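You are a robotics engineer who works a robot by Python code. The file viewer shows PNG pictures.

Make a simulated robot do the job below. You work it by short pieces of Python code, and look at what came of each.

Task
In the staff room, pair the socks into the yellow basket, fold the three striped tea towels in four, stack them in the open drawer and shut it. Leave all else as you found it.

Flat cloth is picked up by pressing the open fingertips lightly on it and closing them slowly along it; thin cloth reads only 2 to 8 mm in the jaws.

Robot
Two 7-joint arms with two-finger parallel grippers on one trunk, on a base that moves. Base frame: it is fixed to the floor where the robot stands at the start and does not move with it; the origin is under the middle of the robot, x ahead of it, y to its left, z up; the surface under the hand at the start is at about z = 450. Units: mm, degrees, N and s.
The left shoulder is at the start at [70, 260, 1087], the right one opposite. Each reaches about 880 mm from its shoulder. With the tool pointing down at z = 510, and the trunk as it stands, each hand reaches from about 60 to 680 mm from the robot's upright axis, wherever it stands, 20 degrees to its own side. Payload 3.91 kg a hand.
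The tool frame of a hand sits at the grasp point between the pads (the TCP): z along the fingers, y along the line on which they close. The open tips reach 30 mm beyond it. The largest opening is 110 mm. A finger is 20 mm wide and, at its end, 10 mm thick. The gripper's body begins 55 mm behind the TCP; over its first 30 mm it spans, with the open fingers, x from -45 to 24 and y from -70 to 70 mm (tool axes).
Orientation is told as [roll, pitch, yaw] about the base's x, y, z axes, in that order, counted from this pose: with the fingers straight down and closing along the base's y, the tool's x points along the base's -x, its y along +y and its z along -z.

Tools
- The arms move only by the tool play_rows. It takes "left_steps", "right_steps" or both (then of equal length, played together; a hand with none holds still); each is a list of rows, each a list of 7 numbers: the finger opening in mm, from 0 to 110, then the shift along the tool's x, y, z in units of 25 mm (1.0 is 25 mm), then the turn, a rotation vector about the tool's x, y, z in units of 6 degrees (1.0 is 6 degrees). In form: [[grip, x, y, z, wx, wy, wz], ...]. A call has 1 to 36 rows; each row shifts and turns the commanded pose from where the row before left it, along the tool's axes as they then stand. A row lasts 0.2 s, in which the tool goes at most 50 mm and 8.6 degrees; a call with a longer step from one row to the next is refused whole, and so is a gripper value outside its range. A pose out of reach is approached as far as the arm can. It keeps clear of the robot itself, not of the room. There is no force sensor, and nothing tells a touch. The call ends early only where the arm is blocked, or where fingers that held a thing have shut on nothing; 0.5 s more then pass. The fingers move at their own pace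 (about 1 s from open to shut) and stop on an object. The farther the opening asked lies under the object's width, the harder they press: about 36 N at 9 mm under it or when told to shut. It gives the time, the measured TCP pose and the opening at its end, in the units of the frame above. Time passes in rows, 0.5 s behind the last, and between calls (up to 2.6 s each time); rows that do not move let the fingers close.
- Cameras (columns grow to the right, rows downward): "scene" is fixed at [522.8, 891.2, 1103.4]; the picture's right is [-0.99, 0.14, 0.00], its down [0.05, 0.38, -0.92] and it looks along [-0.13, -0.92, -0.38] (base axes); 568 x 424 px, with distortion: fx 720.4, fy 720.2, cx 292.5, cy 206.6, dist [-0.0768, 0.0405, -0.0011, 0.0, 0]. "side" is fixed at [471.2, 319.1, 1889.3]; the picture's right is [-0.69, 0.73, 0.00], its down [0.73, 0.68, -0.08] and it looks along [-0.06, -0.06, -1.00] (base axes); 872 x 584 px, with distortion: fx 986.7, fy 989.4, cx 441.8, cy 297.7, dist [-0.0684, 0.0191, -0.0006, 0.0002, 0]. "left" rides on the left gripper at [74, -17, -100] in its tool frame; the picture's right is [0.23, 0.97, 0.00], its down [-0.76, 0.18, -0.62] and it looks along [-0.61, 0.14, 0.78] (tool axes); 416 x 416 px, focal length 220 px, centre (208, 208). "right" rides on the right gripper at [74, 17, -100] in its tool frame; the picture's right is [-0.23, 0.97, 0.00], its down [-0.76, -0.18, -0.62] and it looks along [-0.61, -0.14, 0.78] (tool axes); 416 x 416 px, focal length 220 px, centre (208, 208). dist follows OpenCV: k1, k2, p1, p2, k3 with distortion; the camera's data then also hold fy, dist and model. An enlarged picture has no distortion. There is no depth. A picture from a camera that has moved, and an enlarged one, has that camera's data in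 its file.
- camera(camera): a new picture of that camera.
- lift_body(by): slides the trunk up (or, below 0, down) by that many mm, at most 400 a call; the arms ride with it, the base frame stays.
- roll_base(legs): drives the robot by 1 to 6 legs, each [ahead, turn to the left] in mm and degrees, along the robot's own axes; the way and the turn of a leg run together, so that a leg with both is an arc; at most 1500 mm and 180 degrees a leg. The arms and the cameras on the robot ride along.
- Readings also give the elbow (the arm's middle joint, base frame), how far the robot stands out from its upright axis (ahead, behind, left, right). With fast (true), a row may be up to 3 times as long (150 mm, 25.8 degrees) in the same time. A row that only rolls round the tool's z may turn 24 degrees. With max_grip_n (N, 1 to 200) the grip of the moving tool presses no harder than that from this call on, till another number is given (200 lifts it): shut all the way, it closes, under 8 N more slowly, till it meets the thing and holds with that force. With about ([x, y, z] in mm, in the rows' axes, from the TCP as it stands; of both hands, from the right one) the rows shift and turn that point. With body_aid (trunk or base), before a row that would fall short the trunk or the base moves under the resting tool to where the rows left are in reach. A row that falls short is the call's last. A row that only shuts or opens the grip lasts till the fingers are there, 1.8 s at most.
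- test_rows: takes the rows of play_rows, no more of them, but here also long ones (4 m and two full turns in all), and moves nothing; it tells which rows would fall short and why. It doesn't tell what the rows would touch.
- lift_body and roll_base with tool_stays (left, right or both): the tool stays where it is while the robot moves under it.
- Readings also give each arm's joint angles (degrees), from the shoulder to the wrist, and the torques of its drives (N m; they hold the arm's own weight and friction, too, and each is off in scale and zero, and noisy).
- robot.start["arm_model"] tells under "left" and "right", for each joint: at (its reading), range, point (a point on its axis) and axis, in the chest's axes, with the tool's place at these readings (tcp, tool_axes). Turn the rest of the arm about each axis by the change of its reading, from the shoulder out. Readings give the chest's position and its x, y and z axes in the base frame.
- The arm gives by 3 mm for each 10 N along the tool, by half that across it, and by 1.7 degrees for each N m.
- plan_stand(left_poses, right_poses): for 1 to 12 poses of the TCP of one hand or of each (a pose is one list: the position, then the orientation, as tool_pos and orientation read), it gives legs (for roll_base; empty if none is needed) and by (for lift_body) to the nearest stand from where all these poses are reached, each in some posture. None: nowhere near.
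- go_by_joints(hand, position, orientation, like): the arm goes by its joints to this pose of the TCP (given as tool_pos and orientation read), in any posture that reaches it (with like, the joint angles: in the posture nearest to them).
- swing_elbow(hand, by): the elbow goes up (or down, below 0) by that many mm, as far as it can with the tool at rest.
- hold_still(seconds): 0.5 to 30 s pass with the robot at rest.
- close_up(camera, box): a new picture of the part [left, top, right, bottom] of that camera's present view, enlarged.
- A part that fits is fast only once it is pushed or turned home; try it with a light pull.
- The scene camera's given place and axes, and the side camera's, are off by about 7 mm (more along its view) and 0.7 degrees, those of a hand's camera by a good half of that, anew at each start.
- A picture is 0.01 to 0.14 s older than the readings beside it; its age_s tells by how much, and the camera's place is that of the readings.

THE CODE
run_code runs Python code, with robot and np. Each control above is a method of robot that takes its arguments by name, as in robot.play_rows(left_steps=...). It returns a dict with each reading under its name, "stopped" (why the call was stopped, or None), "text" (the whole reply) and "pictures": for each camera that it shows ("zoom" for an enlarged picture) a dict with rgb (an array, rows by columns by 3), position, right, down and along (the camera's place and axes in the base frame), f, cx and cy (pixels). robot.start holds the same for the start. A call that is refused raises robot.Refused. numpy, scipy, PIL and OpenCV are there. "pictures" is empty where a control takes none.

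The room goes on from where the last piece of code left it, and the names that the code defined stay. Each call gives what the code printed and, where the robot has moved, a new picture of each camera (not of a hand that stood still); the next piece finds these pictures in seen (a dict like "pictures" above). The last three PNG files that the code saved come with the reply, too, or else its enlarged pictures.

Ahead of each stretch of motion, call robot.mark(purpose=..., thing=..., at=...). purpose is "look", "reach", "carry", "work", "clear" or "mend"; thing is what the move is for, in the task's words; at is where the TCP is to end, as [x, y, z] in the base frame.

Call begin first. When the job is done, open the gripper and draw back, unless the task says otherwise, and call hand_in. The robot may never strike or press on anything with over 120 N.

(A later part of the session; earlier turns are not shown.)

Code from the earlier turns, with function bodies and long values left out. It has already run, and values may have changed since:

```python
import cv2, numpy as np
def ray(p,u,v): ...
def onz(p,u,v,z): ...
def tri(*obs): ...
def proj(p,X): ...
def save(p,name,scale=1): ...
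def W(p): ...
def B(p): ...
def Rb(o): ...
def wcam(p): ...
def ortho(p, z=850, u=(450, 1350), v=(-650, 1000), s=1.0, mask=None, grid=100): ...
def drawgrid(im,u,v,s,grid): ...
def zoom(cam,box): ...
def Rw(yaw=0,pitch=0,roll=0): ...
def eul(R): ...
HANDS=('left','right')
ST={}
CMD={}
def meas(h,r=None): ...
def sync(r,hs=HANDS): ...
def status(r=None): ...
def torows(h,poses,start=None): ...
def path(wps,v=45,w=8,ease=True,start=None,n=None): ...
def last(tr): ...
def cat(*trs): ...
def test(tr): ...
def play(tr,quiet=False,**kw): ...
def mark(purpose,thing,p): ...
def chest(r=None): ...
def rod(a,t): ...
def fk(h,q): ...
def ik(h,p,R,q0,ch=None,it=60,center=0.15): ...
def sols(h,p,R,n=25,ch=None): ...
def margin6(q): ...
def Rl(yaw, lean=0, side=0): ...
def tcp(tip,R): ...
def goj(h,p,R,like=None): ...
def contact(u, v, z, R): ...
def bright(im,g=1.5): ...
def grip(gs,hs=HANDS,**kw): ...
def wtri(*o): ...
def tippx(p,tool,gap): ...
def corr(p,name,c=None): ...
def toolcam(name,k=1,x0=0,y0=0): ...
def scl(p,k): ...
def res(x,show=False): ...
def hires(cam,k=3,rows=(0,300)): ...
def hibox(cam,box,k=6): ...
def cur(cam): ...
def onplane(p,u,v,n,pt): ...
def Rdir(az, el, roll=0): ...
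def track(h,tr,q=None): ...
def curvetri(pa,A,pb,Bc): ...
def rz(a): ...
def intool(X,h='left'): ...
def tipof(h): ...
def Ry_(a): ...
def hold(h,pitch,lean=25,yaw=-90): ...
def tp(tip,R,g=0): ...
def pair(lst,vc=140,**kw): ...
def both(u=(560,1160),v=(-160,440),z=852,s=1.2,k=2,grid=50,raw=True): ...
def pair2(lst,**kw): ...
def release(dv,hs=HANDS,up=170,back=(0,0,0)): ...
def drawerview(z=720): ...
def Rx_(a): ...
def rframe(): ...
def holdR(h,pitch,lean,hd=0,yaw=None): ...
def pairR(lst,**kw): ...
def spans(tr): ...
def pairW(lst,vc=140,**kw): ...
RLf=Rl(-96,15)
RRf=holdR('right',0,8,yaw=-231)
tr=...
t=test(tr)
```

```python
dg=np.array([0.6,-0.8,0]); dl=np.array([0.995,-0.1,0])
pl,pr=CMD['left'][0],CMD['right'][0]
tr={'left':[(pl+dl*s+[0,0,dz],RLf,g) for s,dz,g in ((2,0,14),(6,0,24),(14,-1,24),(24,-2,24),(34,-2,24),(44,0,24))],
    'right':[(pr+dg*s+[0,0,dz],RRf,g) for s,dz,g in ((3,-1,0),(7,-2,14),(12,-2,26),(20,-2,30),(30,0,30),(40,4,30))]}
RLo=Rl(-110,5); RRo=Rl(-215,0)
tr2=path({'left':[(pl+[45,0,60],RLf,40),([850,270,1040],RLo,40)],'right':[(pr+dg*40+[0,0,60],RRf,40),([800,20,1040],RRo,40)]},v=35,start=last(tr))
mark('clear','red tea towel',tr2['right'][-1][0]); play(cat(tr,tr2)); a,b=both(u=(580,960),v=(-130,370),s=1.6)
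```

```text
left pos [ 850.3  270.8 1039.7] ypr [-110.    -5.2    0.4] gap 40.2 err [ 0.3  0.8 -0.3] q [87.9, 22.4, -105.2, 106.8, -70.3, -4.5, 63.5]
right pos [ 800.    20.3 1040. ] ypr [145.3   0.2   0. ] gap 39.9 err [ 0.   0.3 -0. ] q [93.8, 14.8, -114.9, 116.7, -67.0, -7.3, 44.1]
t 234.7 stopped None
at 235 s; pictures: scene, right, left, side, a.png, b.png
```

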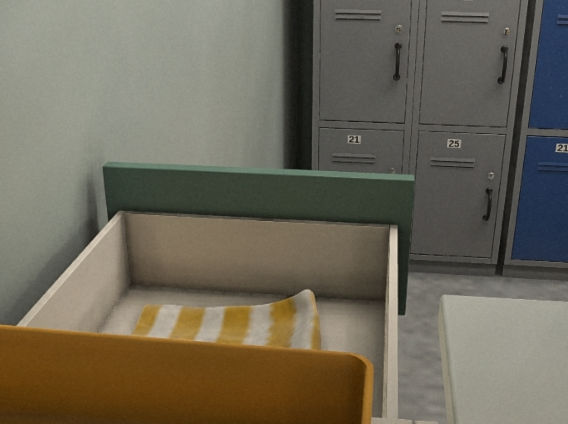

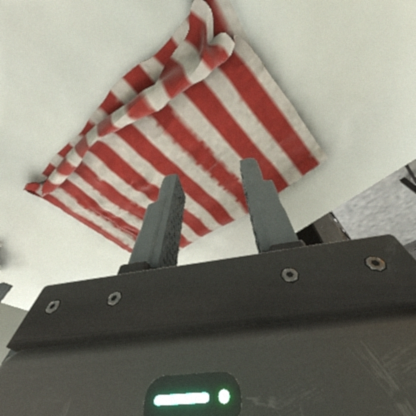

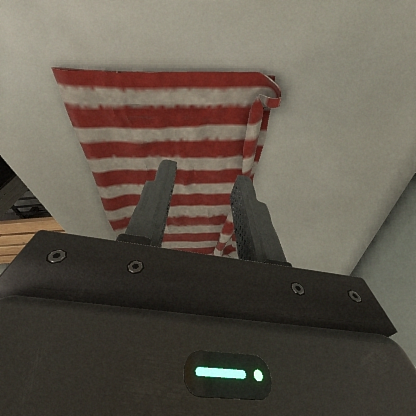

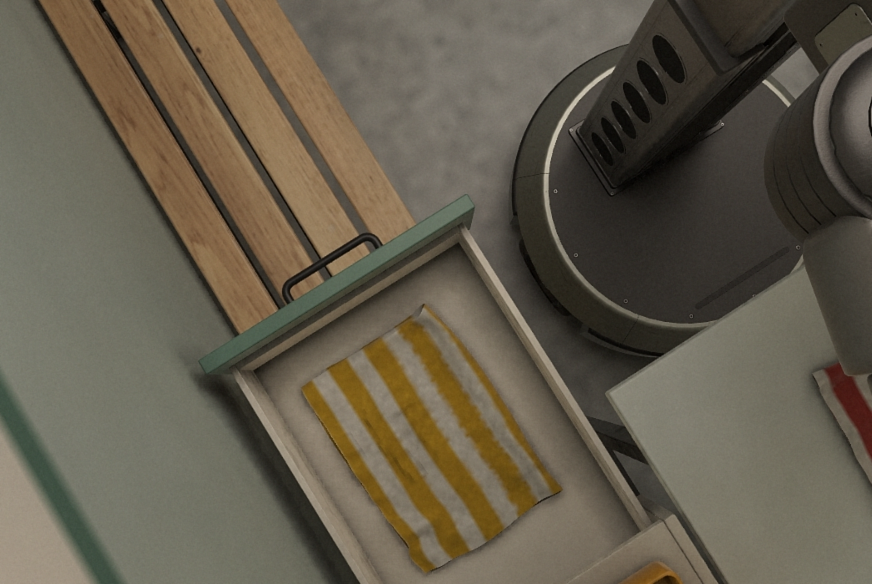

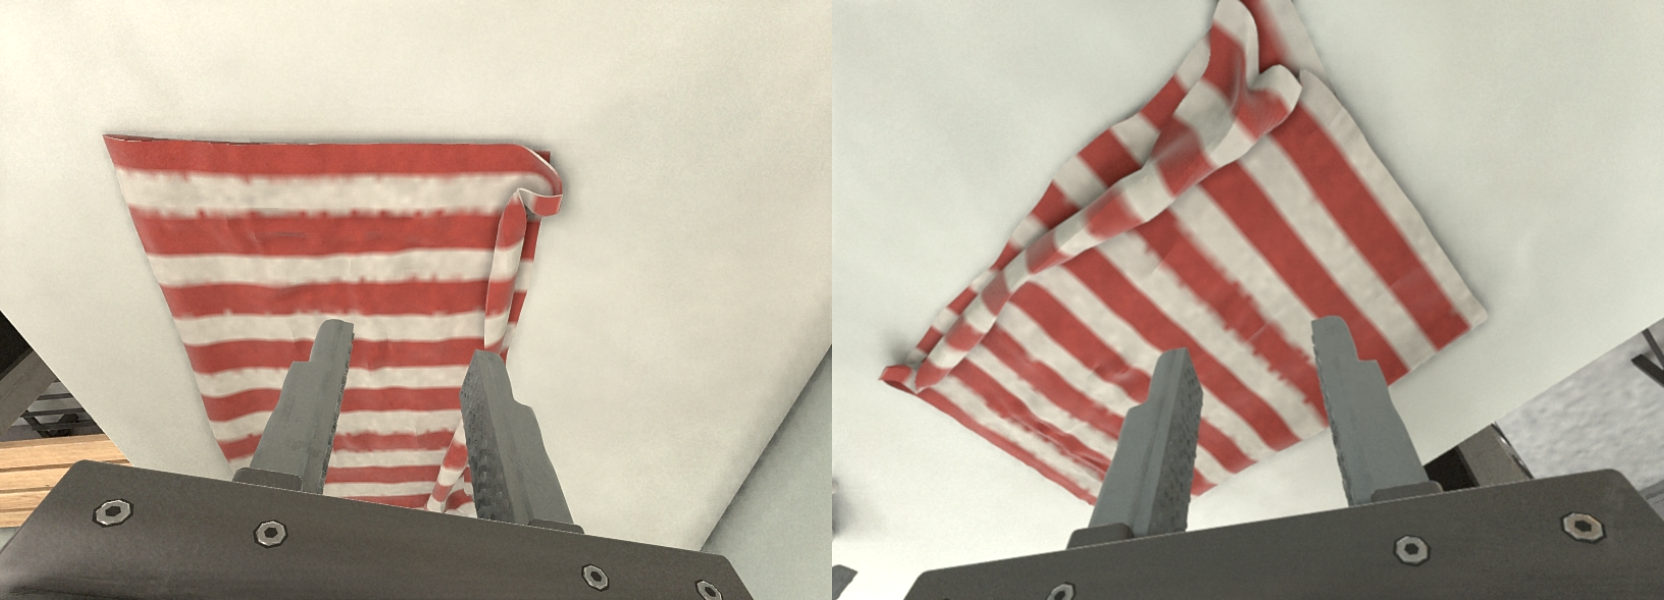

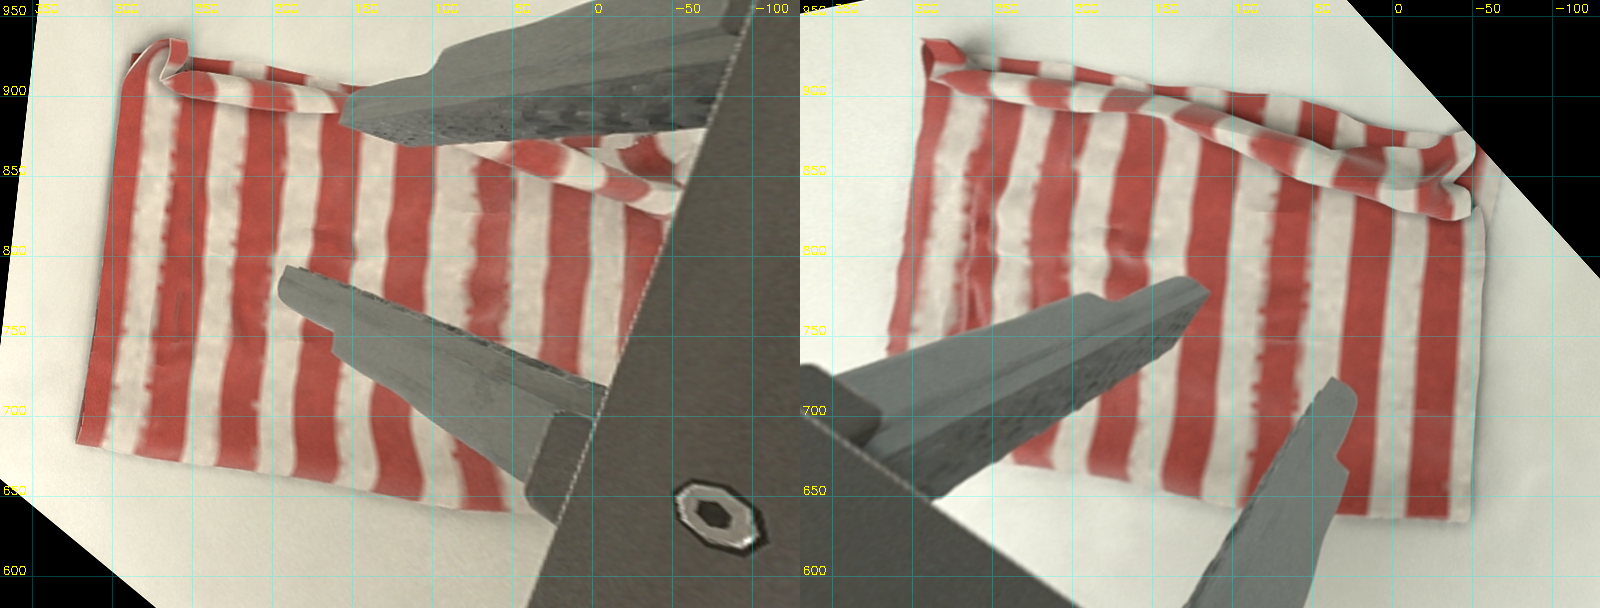

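```python
Rd8=hibox('right',[130,0,260,120],6); save(Rd8,'a.png',1.3)
Rd9=hibox('left',[225,55,300,180],6); Rd10=hibox('right',[10,90,150,210],6); save(Rd9,'b.png',1.3); save(Rd10,'c.png',1.2)
```

```text
at 235 s; pictures: a.png, b.png, c.png
```

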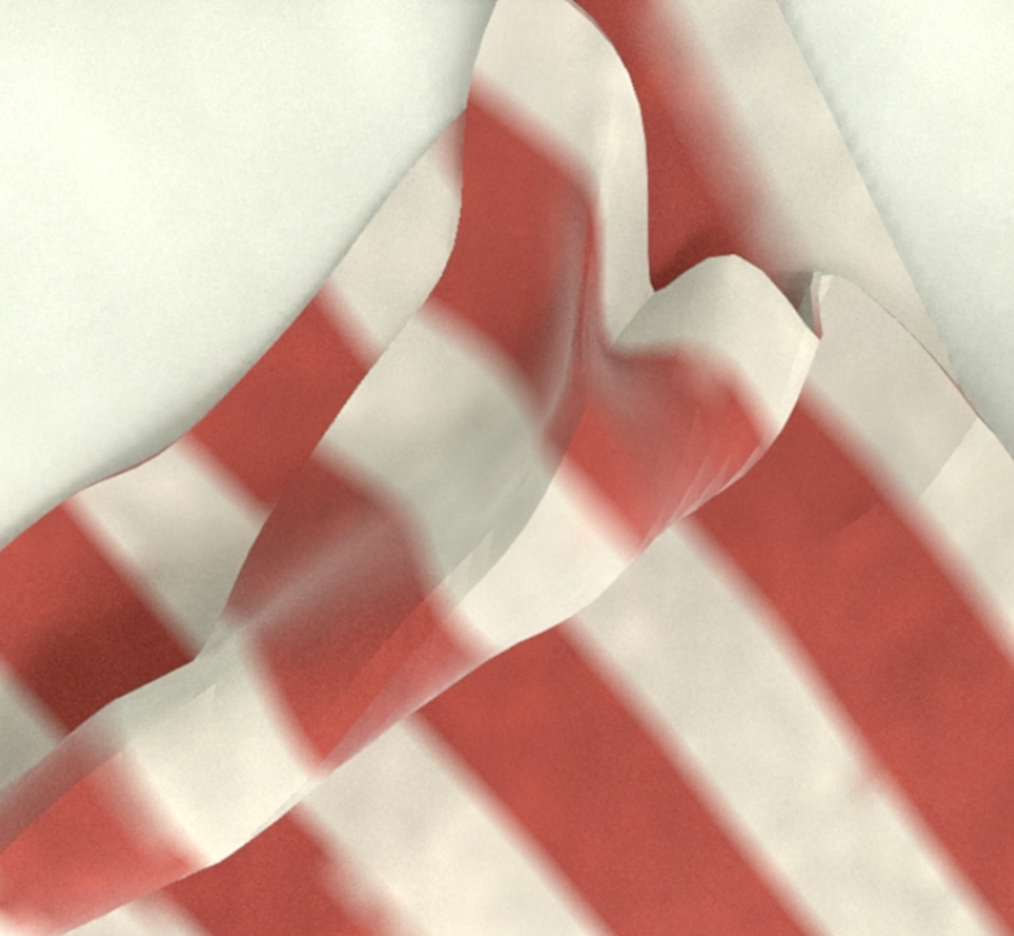

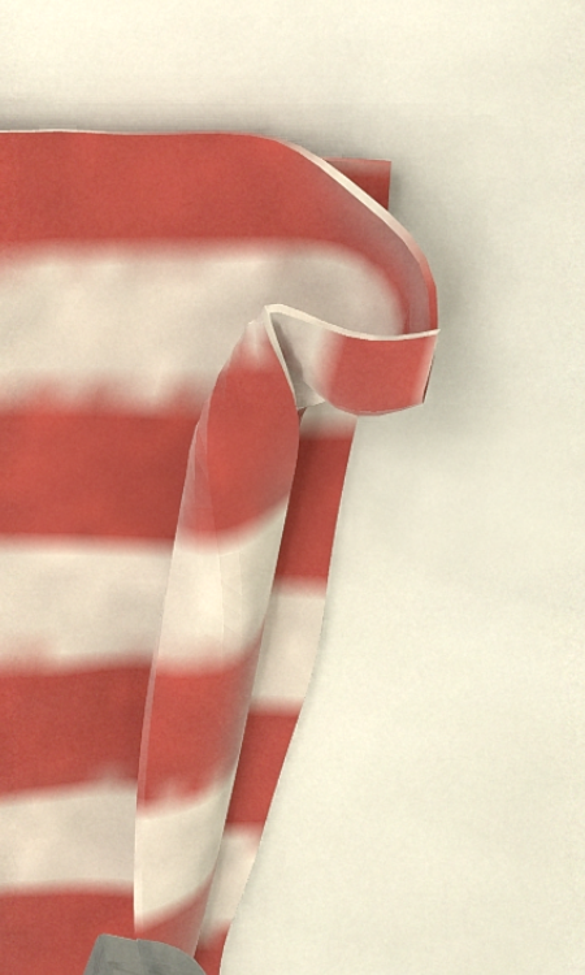

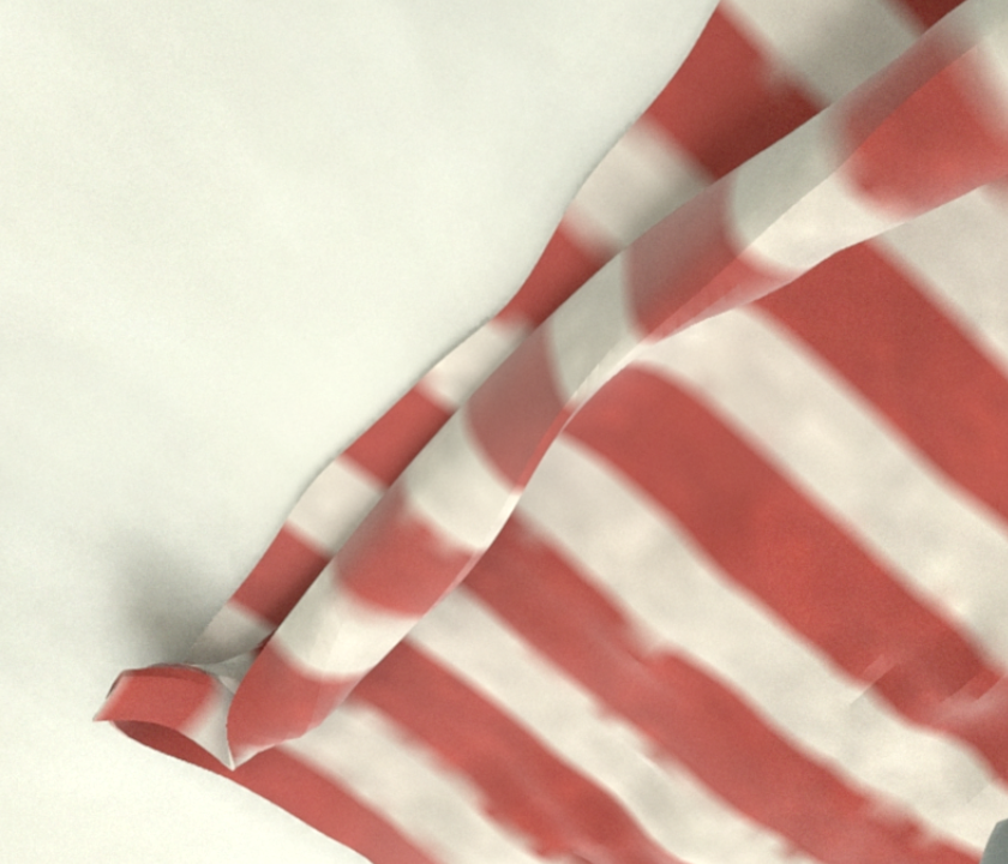

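```python
Rd11=hires('left',3); Rd12=hires('right',3); sync(ST['r'])
Ra=Rl(-180,0); Rb2=Rl(-225,0)
tr=path({'left':[([915,275,985],Ra,30)],'right':[([880,-60,950],Rb2,30)]},v=35)
t=test(tr)
if 'every row' in t['text']:
    mark('mend','red tea towel (upper corners)',[880,-60,950]); play(tr)
    Rd13=hibox('left',[120,40,300,200],6); Rd14=hibox('right',[120,50,300,210],6); save(Rd13,'a.png'); save(Rd14,'b.png')
```

```text
TEST n=10: every row is in reach
left pos [914.  274.2 985. ] ypr [179.8  -0.2  -0.1] gap 30.4 err [-1.  -0.8 -0. ] q [89.2, 13.2, -119.4, 87.1, -60.6, 0.9, -15.8]
right pos [879.5 -59.9 949. ] ypr [135.2   0.    0. ] gap 29.7 err [-0.5  0.1 -1. ] q [85.7, 22.6, -121.3, 94.7, -57.4, -6.6, 25.9]
t 237.4 stopped None
at 237 s; pictures: scene, right, left, side, a.png, b.png
```

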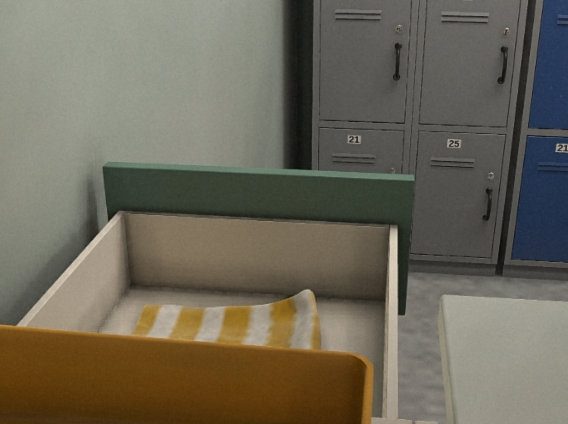

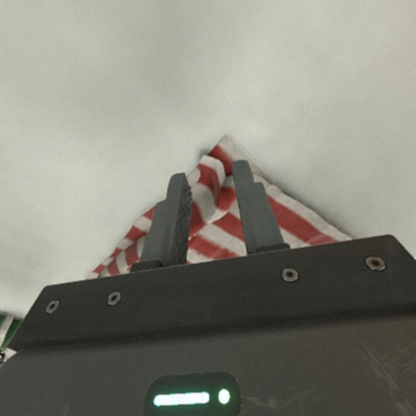

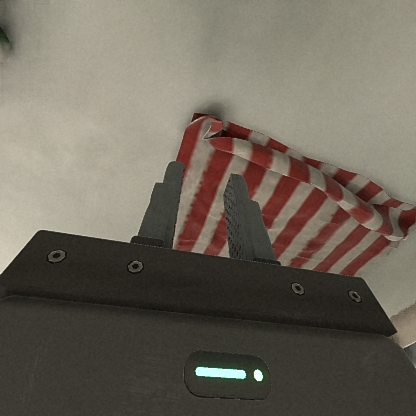

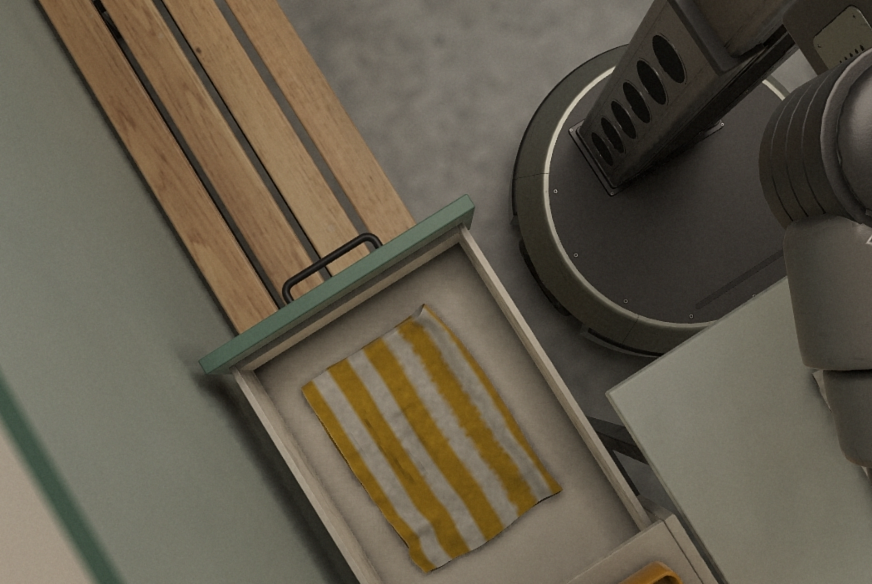

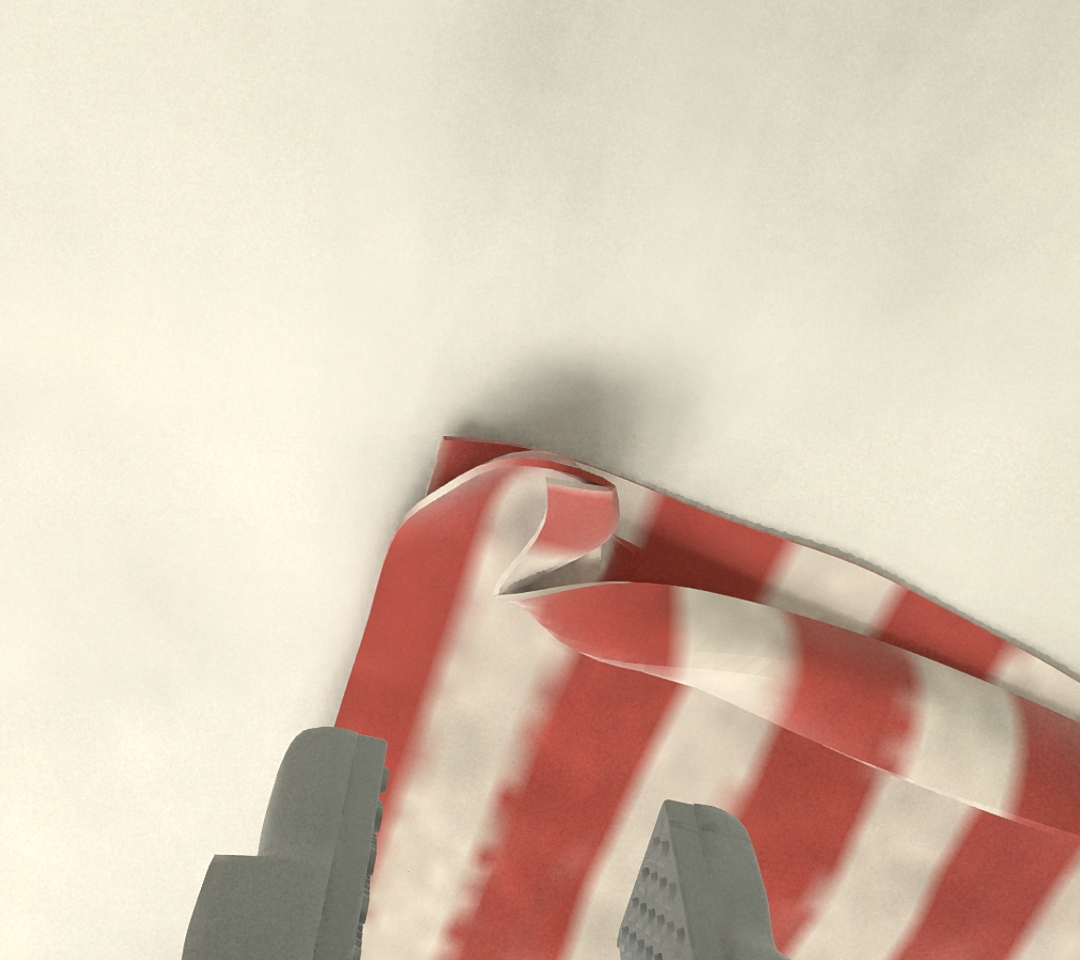

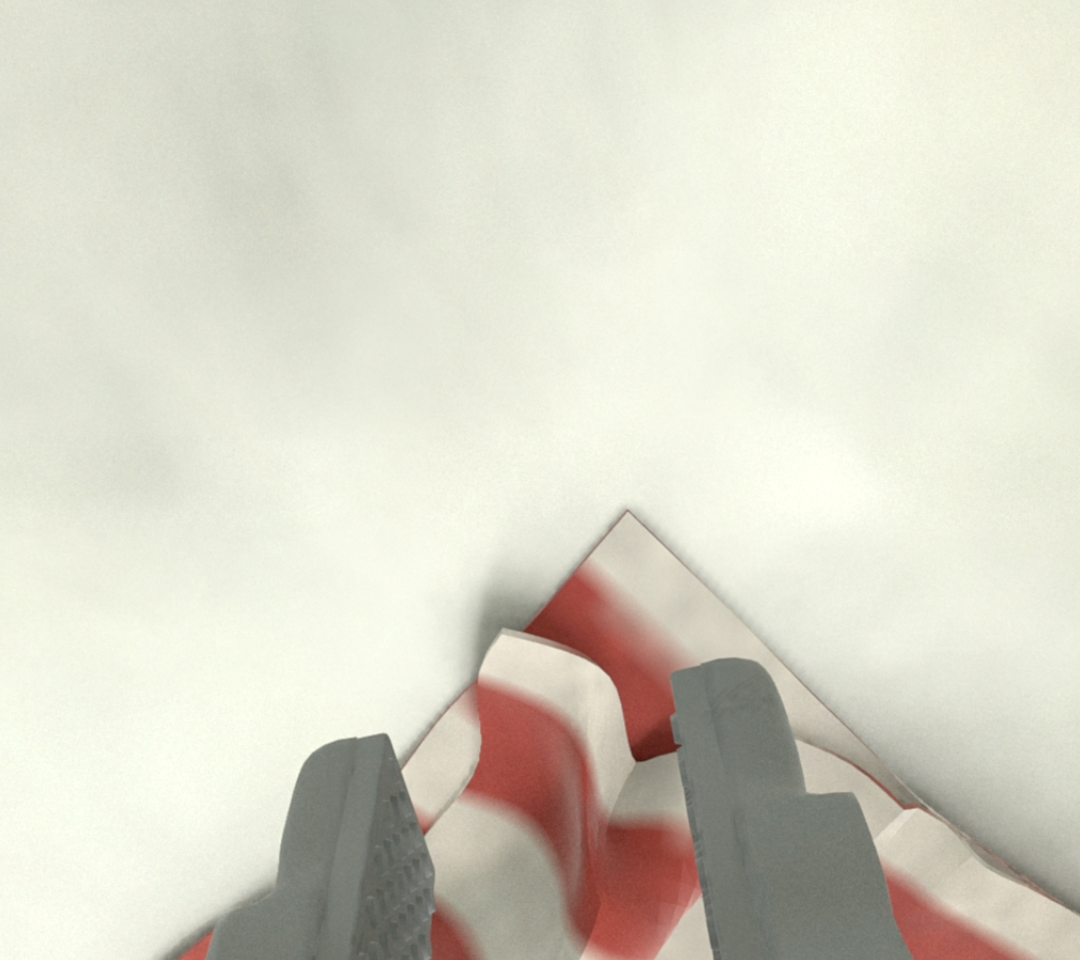

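```python
k=1.3
print('L corner/edge pts')
for n,a_,b_ in (('red-white on edge',(530,555),(330/k,332/k)),('apex',(497,594),(268/k,307/k)),('pt1',(547,480),(438/k,331/k)),('pt2',(614,488),(424/k,403/k)),('bottom corner',(444,437),(391/k,161/k))):
    print(n,wtri((Rd13,*a_),(Rd9,*b_)))
print('R')
for n,a_,b_ in (('w/r on short',(477,680),(472/k,72/k)),('r/w on short',(450,798),(428/k,300/k)),('notch',(636,761),(654/k,291/k)),('inner',(607,825),(611/k,350/k))):
    print(n,wtri((Rd14,*a_),(Rd8,*b_)))
curvetri(Rd14,[(503,629),(550,641),(600,667),(622,705)],Rd8,np.array([(510,-40),(540,-20),(570,0),(610,40),(638,100),(648,170),(654,291)])/k)
for z in (860,870,880): print(z,W(onz(Rd14,503,629,z)))
print('bottom corner',W(onz(Rd14,628,510,852)))
```

```text
L corner/edge pts
red-white on edge (array([916.6, 271.8, 869.9]), [0.5, 0.5])
apex (array([908.1, 275.5, 867.6]), [0.5, 0.5])
pt1 (array([930.3, 272.3, 875.7]), [0.6, 0.6])
pt2 (array([930.5, 261.4, 871.9]), [0.7, 0.7])
bottom corner (array([927. , 288.7, 854.1]), [0.6, 0.6])
R
w/r on short (array([876.6, -38.2, 855.8]), [0.4, 0.4])
r/w on short (array([867.9, -16.6, 854.1]), [1.5, 1.5])
notch (array([845.6, -37.8, 852.5]), [0.2, 0.2])
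inner (array([846.1, -29.4, 861.5]), [0.5, 0.5])
(503, 629) [393.3 -30.1] (array([878.8, -48.9, 859.2]), [0.0, 0.0])
(550, 641) [437.5  -0.7] (array([871.7, -51. , 859.1]), [0.0, 0.0])
(600, 667) [481.5  57.1] (array([862.3, -50.8, 857.5]), [0.0, 0.0])
(622, 705) [496.7 118.6] (array([855.5, -47. , 857.2]), [0.0, 0.0])
860 [879.  -49.2 860. ]
870 [881.3 -53.3 870. ]
880 [883.7 -57.3 880. ]
bottom corner [871.2 -72.  852. ]
at 237 s; pictures: none, as the robot has not moved
```

```python
sync(ST['r'])
cL=np.array([927,288.7,0]); dLg=np.array([-0.804,-0.595,0]); cRr=np.array([871.2,-72,0]); dRg=np.array([-0.595,0.804,0])
RLd=Rw(-233.5); RRd=Rw(-143.5)
def at(c,d,s,z,R,g=32): p=c+d*s; return (contact(p[0],p[1],z,R),R,g)
seq=[(-28,900),(-28,862),(-15,855.7),(30,855.7),(68,855.7),(60,875),(36,895)]
tr=path({'left':[at(cL,dLg,s,z,RLd) for s,z in seq],'right':[at(cRr,dRg,s+(14 if s<0 else 0),z,RRd) for s,z in seq]},v=[35,18,10,14,14,12,15])
t=test(tr)
if 'every row' in t['text']:
    mark('mend','red tea towel (brush the pleated hem back)',tr['right'][-1][0]); play(tr); a,b=both(u=(760,960),v=(-130,370),s=1.6)
```

```text
TEST n=25: every row is in reach
left pos [897.9 267.2 925.4] ypr [126.5  -0.3   0. ] gap 30.4 err [-0.1 -0.1  0.4] q [82.6, 11.2, -121.5, 83.2, -56.7, -3.5, -70.2]
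right pos [849.7 -43.2 925.2] ypr [-143.6   -0.2   -0.1] gap 32.9 err [-0.1 -0.1  0.2] q [80.7, 21.9, -118.5, 97.0, -59.2, -12.1, -52.7]
t 243.4 stopped None
at 243 s; pictures: scene, right, left, side, a.png, b.png
```

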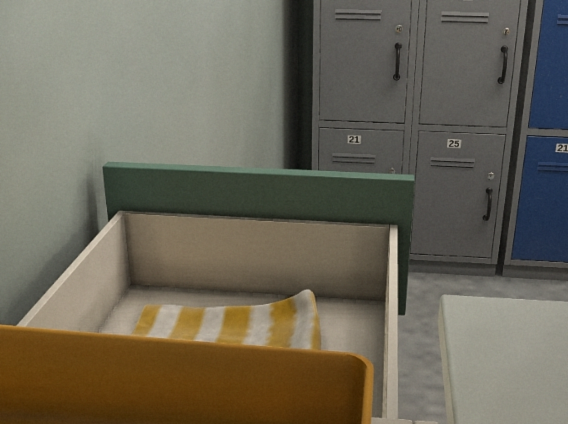

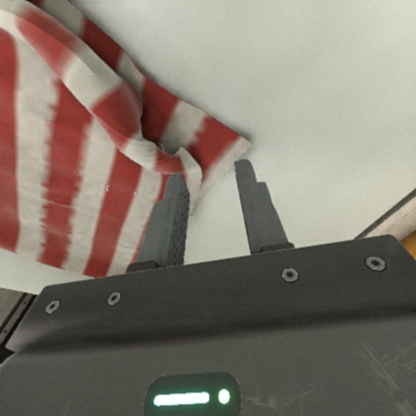

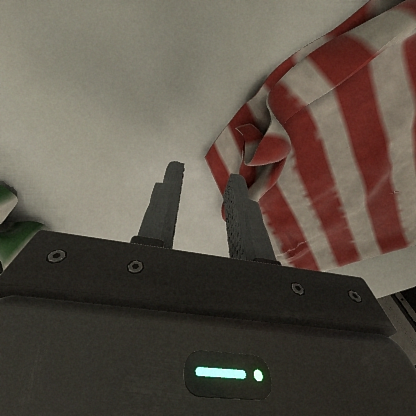

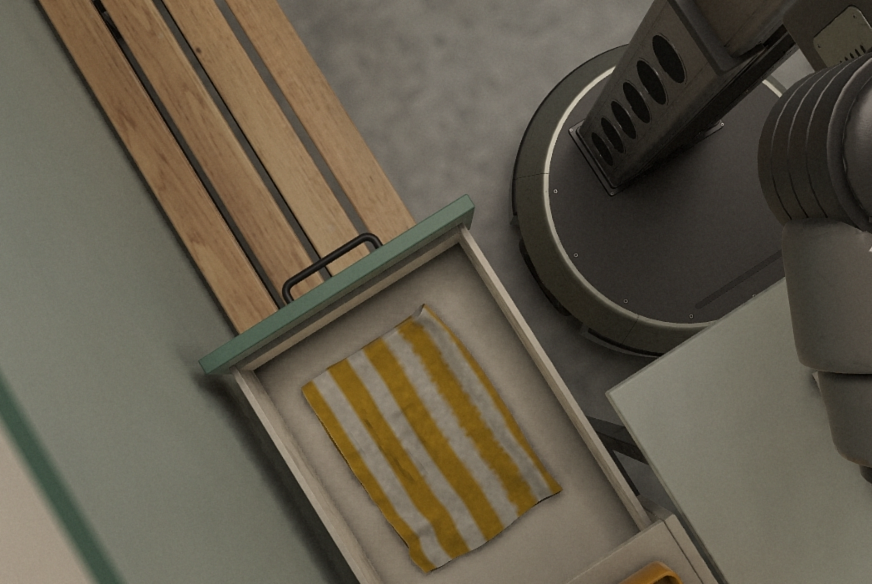

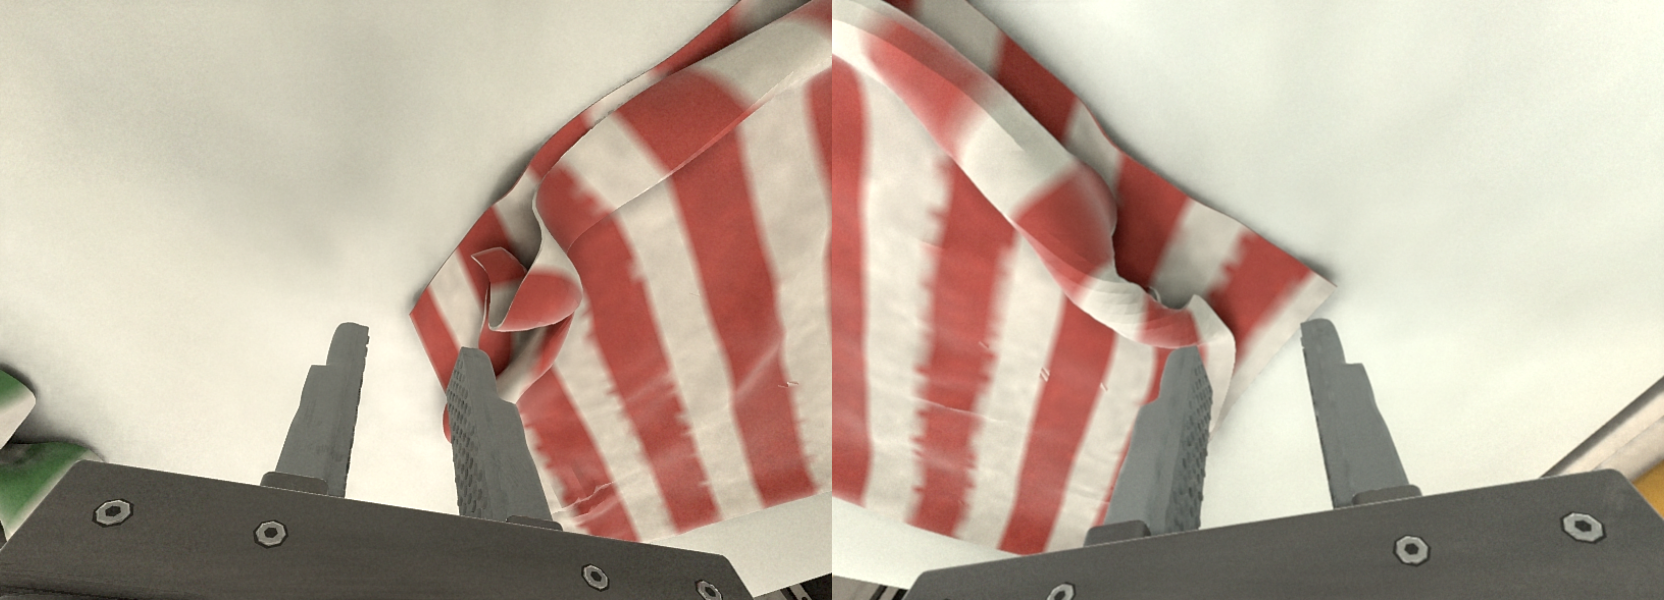

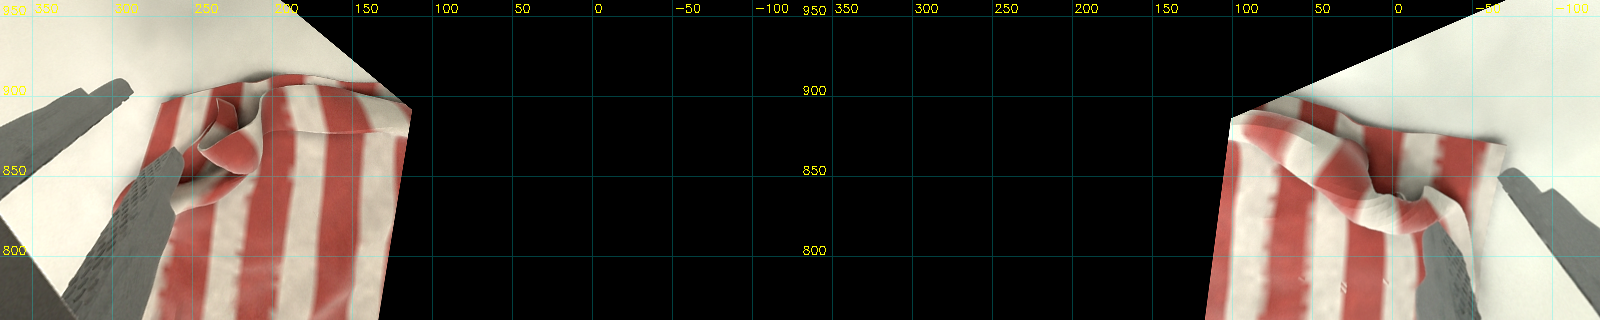

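```python
za=hibox('left',[185,85,315,225],6); zb=hibox('right',[140,110,270,230],6)
save(za,'a.png')
save(np.hstack([ortho(za,z=853,u=(820,920),v=(190,310),s=6,grid=20),ortho(zb,z=853,u=(800,900),v=(-90,30),s=6,grid=20)]),'b.png')
```

```text
at 243 s; pictures: a.png, b.png
```

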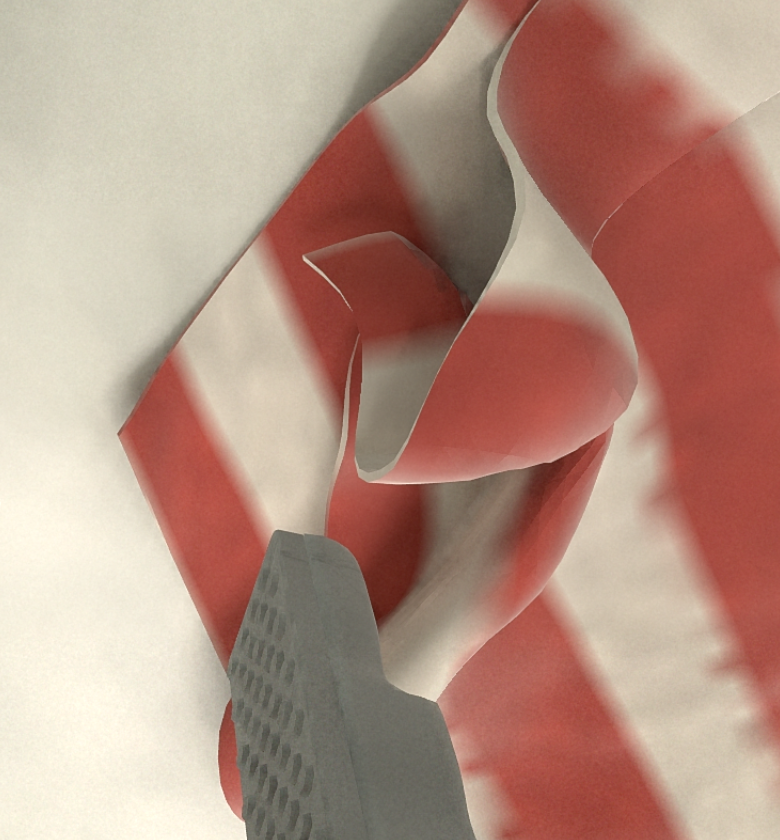

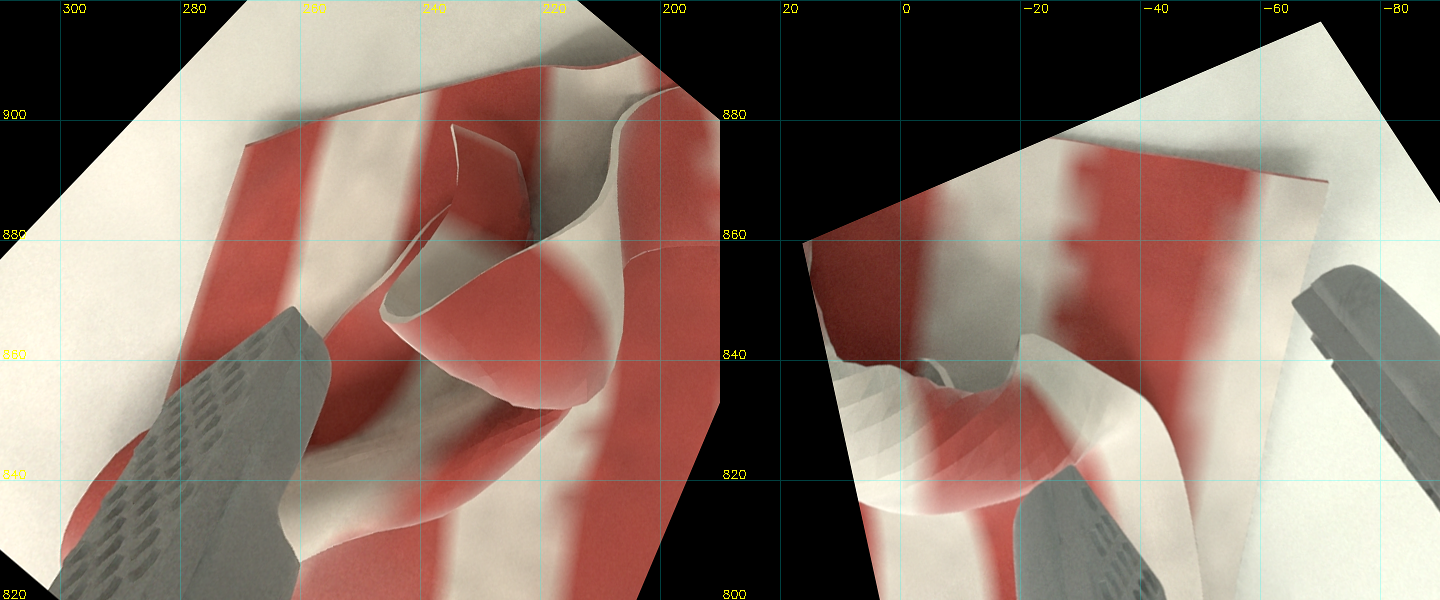

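```python
sync(ST['r'],['left'])
g=contact(874,236,860,RLd)
mark('mend','red tea towel (turn back the upper corner)',g)
play(path({'left':[(g+[3,3,35],RLd,50),(g,RLd,50)]},v=[20,12]),quiet=True); grip([25,0],['left'])
e=contact(795,205,878,RLd)
tr=path({'left':[(g+[-15,-5,35],RLd,0),(e+[20,8,20],RLd,0),(e,RLd,0)]},v=22)
play(tr,quiet=True); grip([32],['left'],quiet=True)
play(path({'left':[(e+[0,0,40],RLd,32),(contact(880,255,905,RLd),RLd,32)]},v=30))
za=hibox('left',[140,70,320,230],5); save(za,'a.png'); save(ortho(za,z=853,u=(800,940),v=(170,330),s=5,grid=20),'b.png')
```

```text
left pos [874.1 235.9 889.5] ypr [126.5   0.1   0.2] gap 3.1 err [ 0.1 -0.1 -0.5] q [77.7, 7.3, -121.7, 81.0, -55.2, -6.9, -68.3]
right pos [849.7 -43.1 925.2] ypr [-143.6   -0.2   -0.1] gap 32.9 err [-0.1 -0.1  0.2] q [80.7, 21.9, -118.5, 97.0, -59.2, -12.1, -52.7]
t 251.1 stopped None
left pos [879.4 255.  934.5] ypr [126.5   0.1   0.2] gap 32.2 err [-0.6  0.  -0.5] q [82.7, 11.5, -119.5, 88.0, -58.6, -5.9, -66.6]
right pos [849.6 -43.4 925.3] ypr [-143.6   -0.1   -0.1] gap 32.9 err [-0.2 -0.3  0.3] q [80.7, 21.9, -118.5, 97.0, -59.2, -12.1, -52.7]
t 260.1 stopped None
at 260 s; pictures: scene, left, side, a.png, b.png
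```

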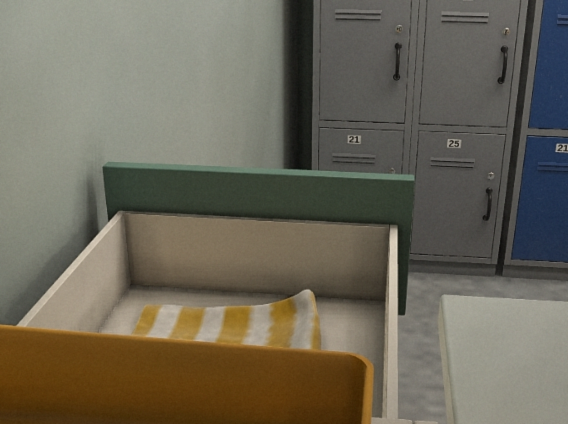

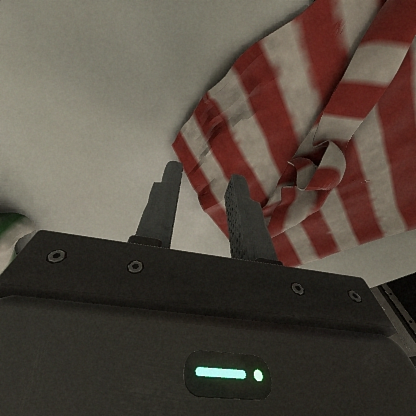

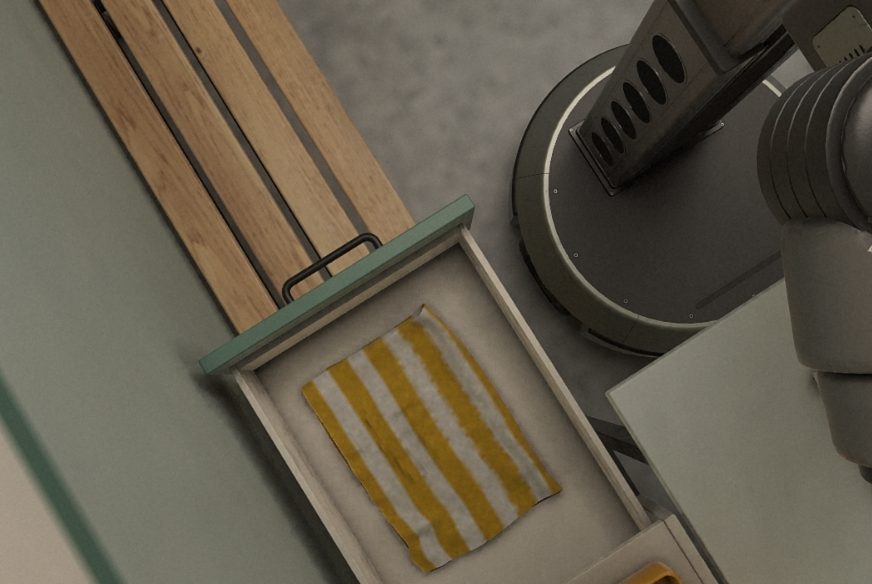

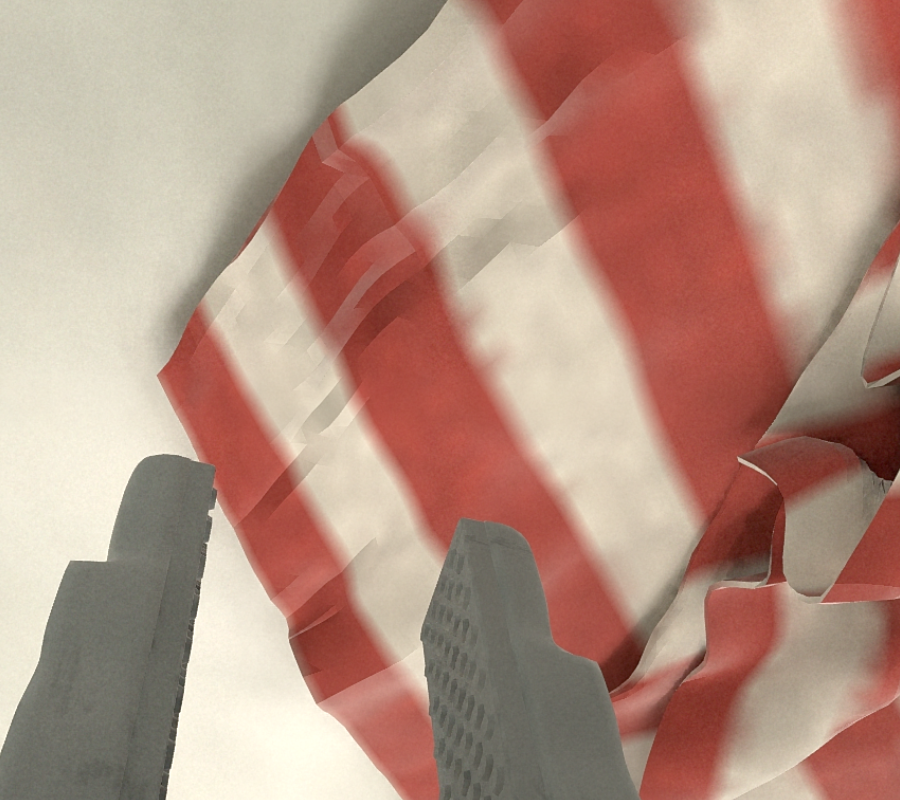

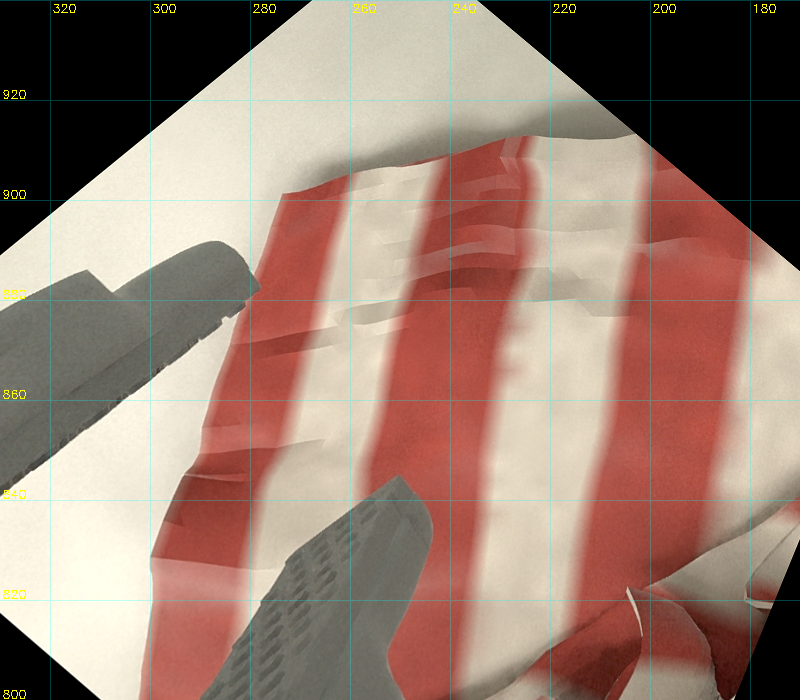

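```python
zb=hibox('right',[120,90,270,230],6)
save(np.hstack([zb['rgb'][:720],ortho(zb,z=853,u=(790,910),v=(-90,30),s=6,grid=20)]),'b.png')
```

```text
at 260 s; pictures: b.png
```

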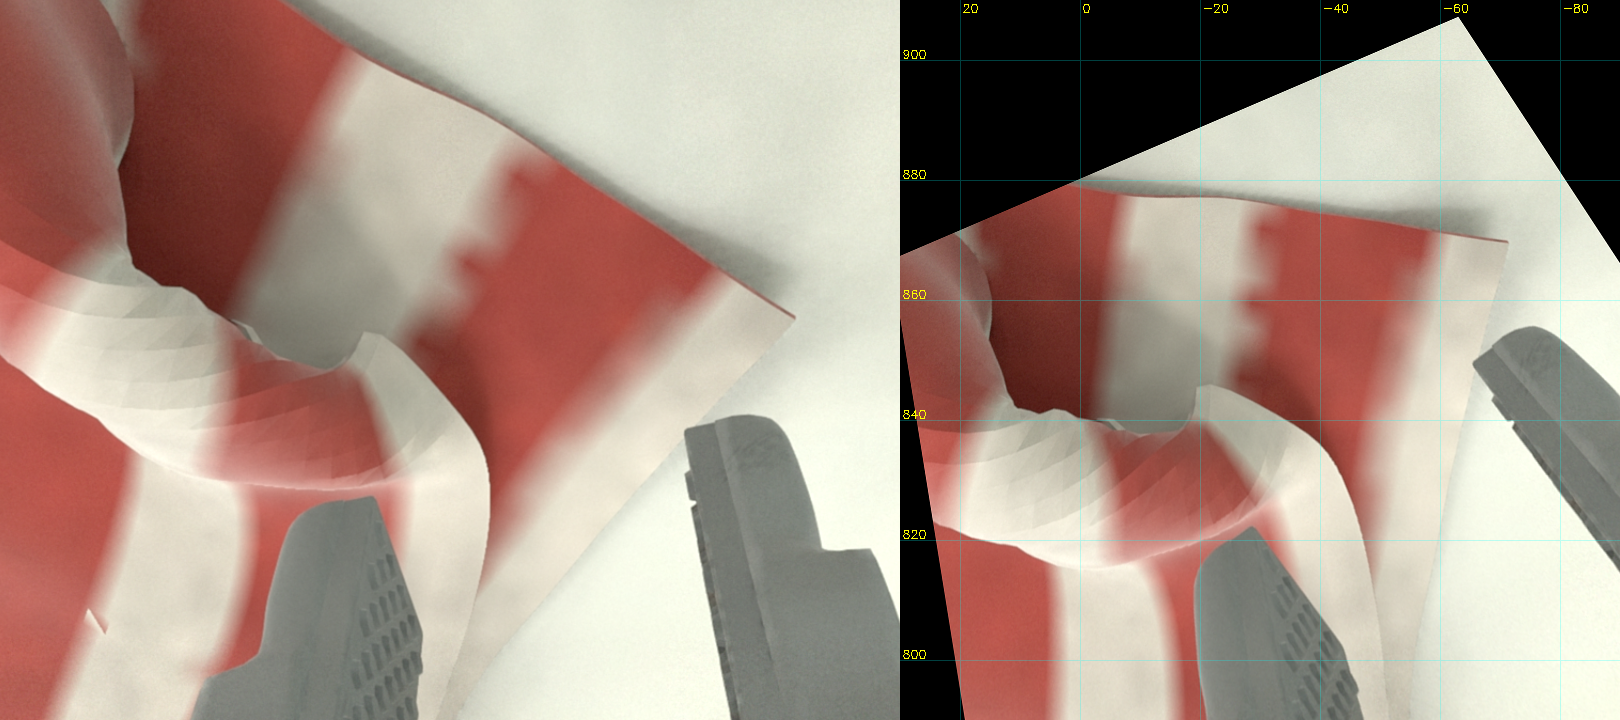

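```python
sync(ST['r'])
def dirv(a): return np.array([np.cos(np.radians(a)),np.sin(np.radians(a)),0])
cL=np.array([901,273.5,0]); cRr=np.array([870,-71,0]); RLd=Rw(223+270-720); RRd=Rw(114-270)
tr=path({'left':[at(cL,dirv(223),s,z,RLd,26) for s,z in ((29,880),(29,866),(29,858),(29,849))],
         'right':[at(cRr,dirv(114),s,z,RRd,26) for s,z in ((12,878),(14,860),(29,858),(29,849))]},v=[18,10,8,5])
mark('reach','red tea towel (lower corners)',tr['right'][-1][0]); play(tr)
z0=[hibox(h,[140,120,280,220],4)['rgb'] for h in HANDS]
mark('work','red tea towel (pinch corners)',tr['right'][-1][0]); grip([16,0,0])
z1=[hibox(h,[140,120,280,220],4)['rgb'] for h in HANDS]; save(np.vstack([np.hstack(z0),np.hstack(z1)]),'a.png')
```

```text
left pos [880.5 253.4 881.7] ypr [132.9   0.3  -0.2] gap 26.2 err [ 0.7 -0.3  2.7] q [76.2, 9.5, -120.6, 79.5, -55.2, -8.0, -65.5]
right pos [858.3 -44.1 881.5] ypr [-156.2    0.4    0.1] gap 25.9 err [0.1 0.4 2.5] q [75.4, 20.3, -119.0, 88.6, -55.4, -13.2, -46.2]
t 262.1 stopped None
left pos [880.7 253.5 881.7] ypr [133.    0.3  -0.3] gap 0.0 err [ 1.  -0.2  2.7] q [76.3, 9.4, -120.6, 79.5, -55.3, -8.0, -65.4]
right pos [858.6 -43.6 881.5] ypr [-156.3    0.1    0. ] gap 0.0 err [0.4 0.9 2.5] q [75.4, 20.2, -118.9, 88.4, -55.6, -12.8, -46.2]
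t 263.6 stopped None
at 264 s; pictures: scene, right, left, side, a.png
```

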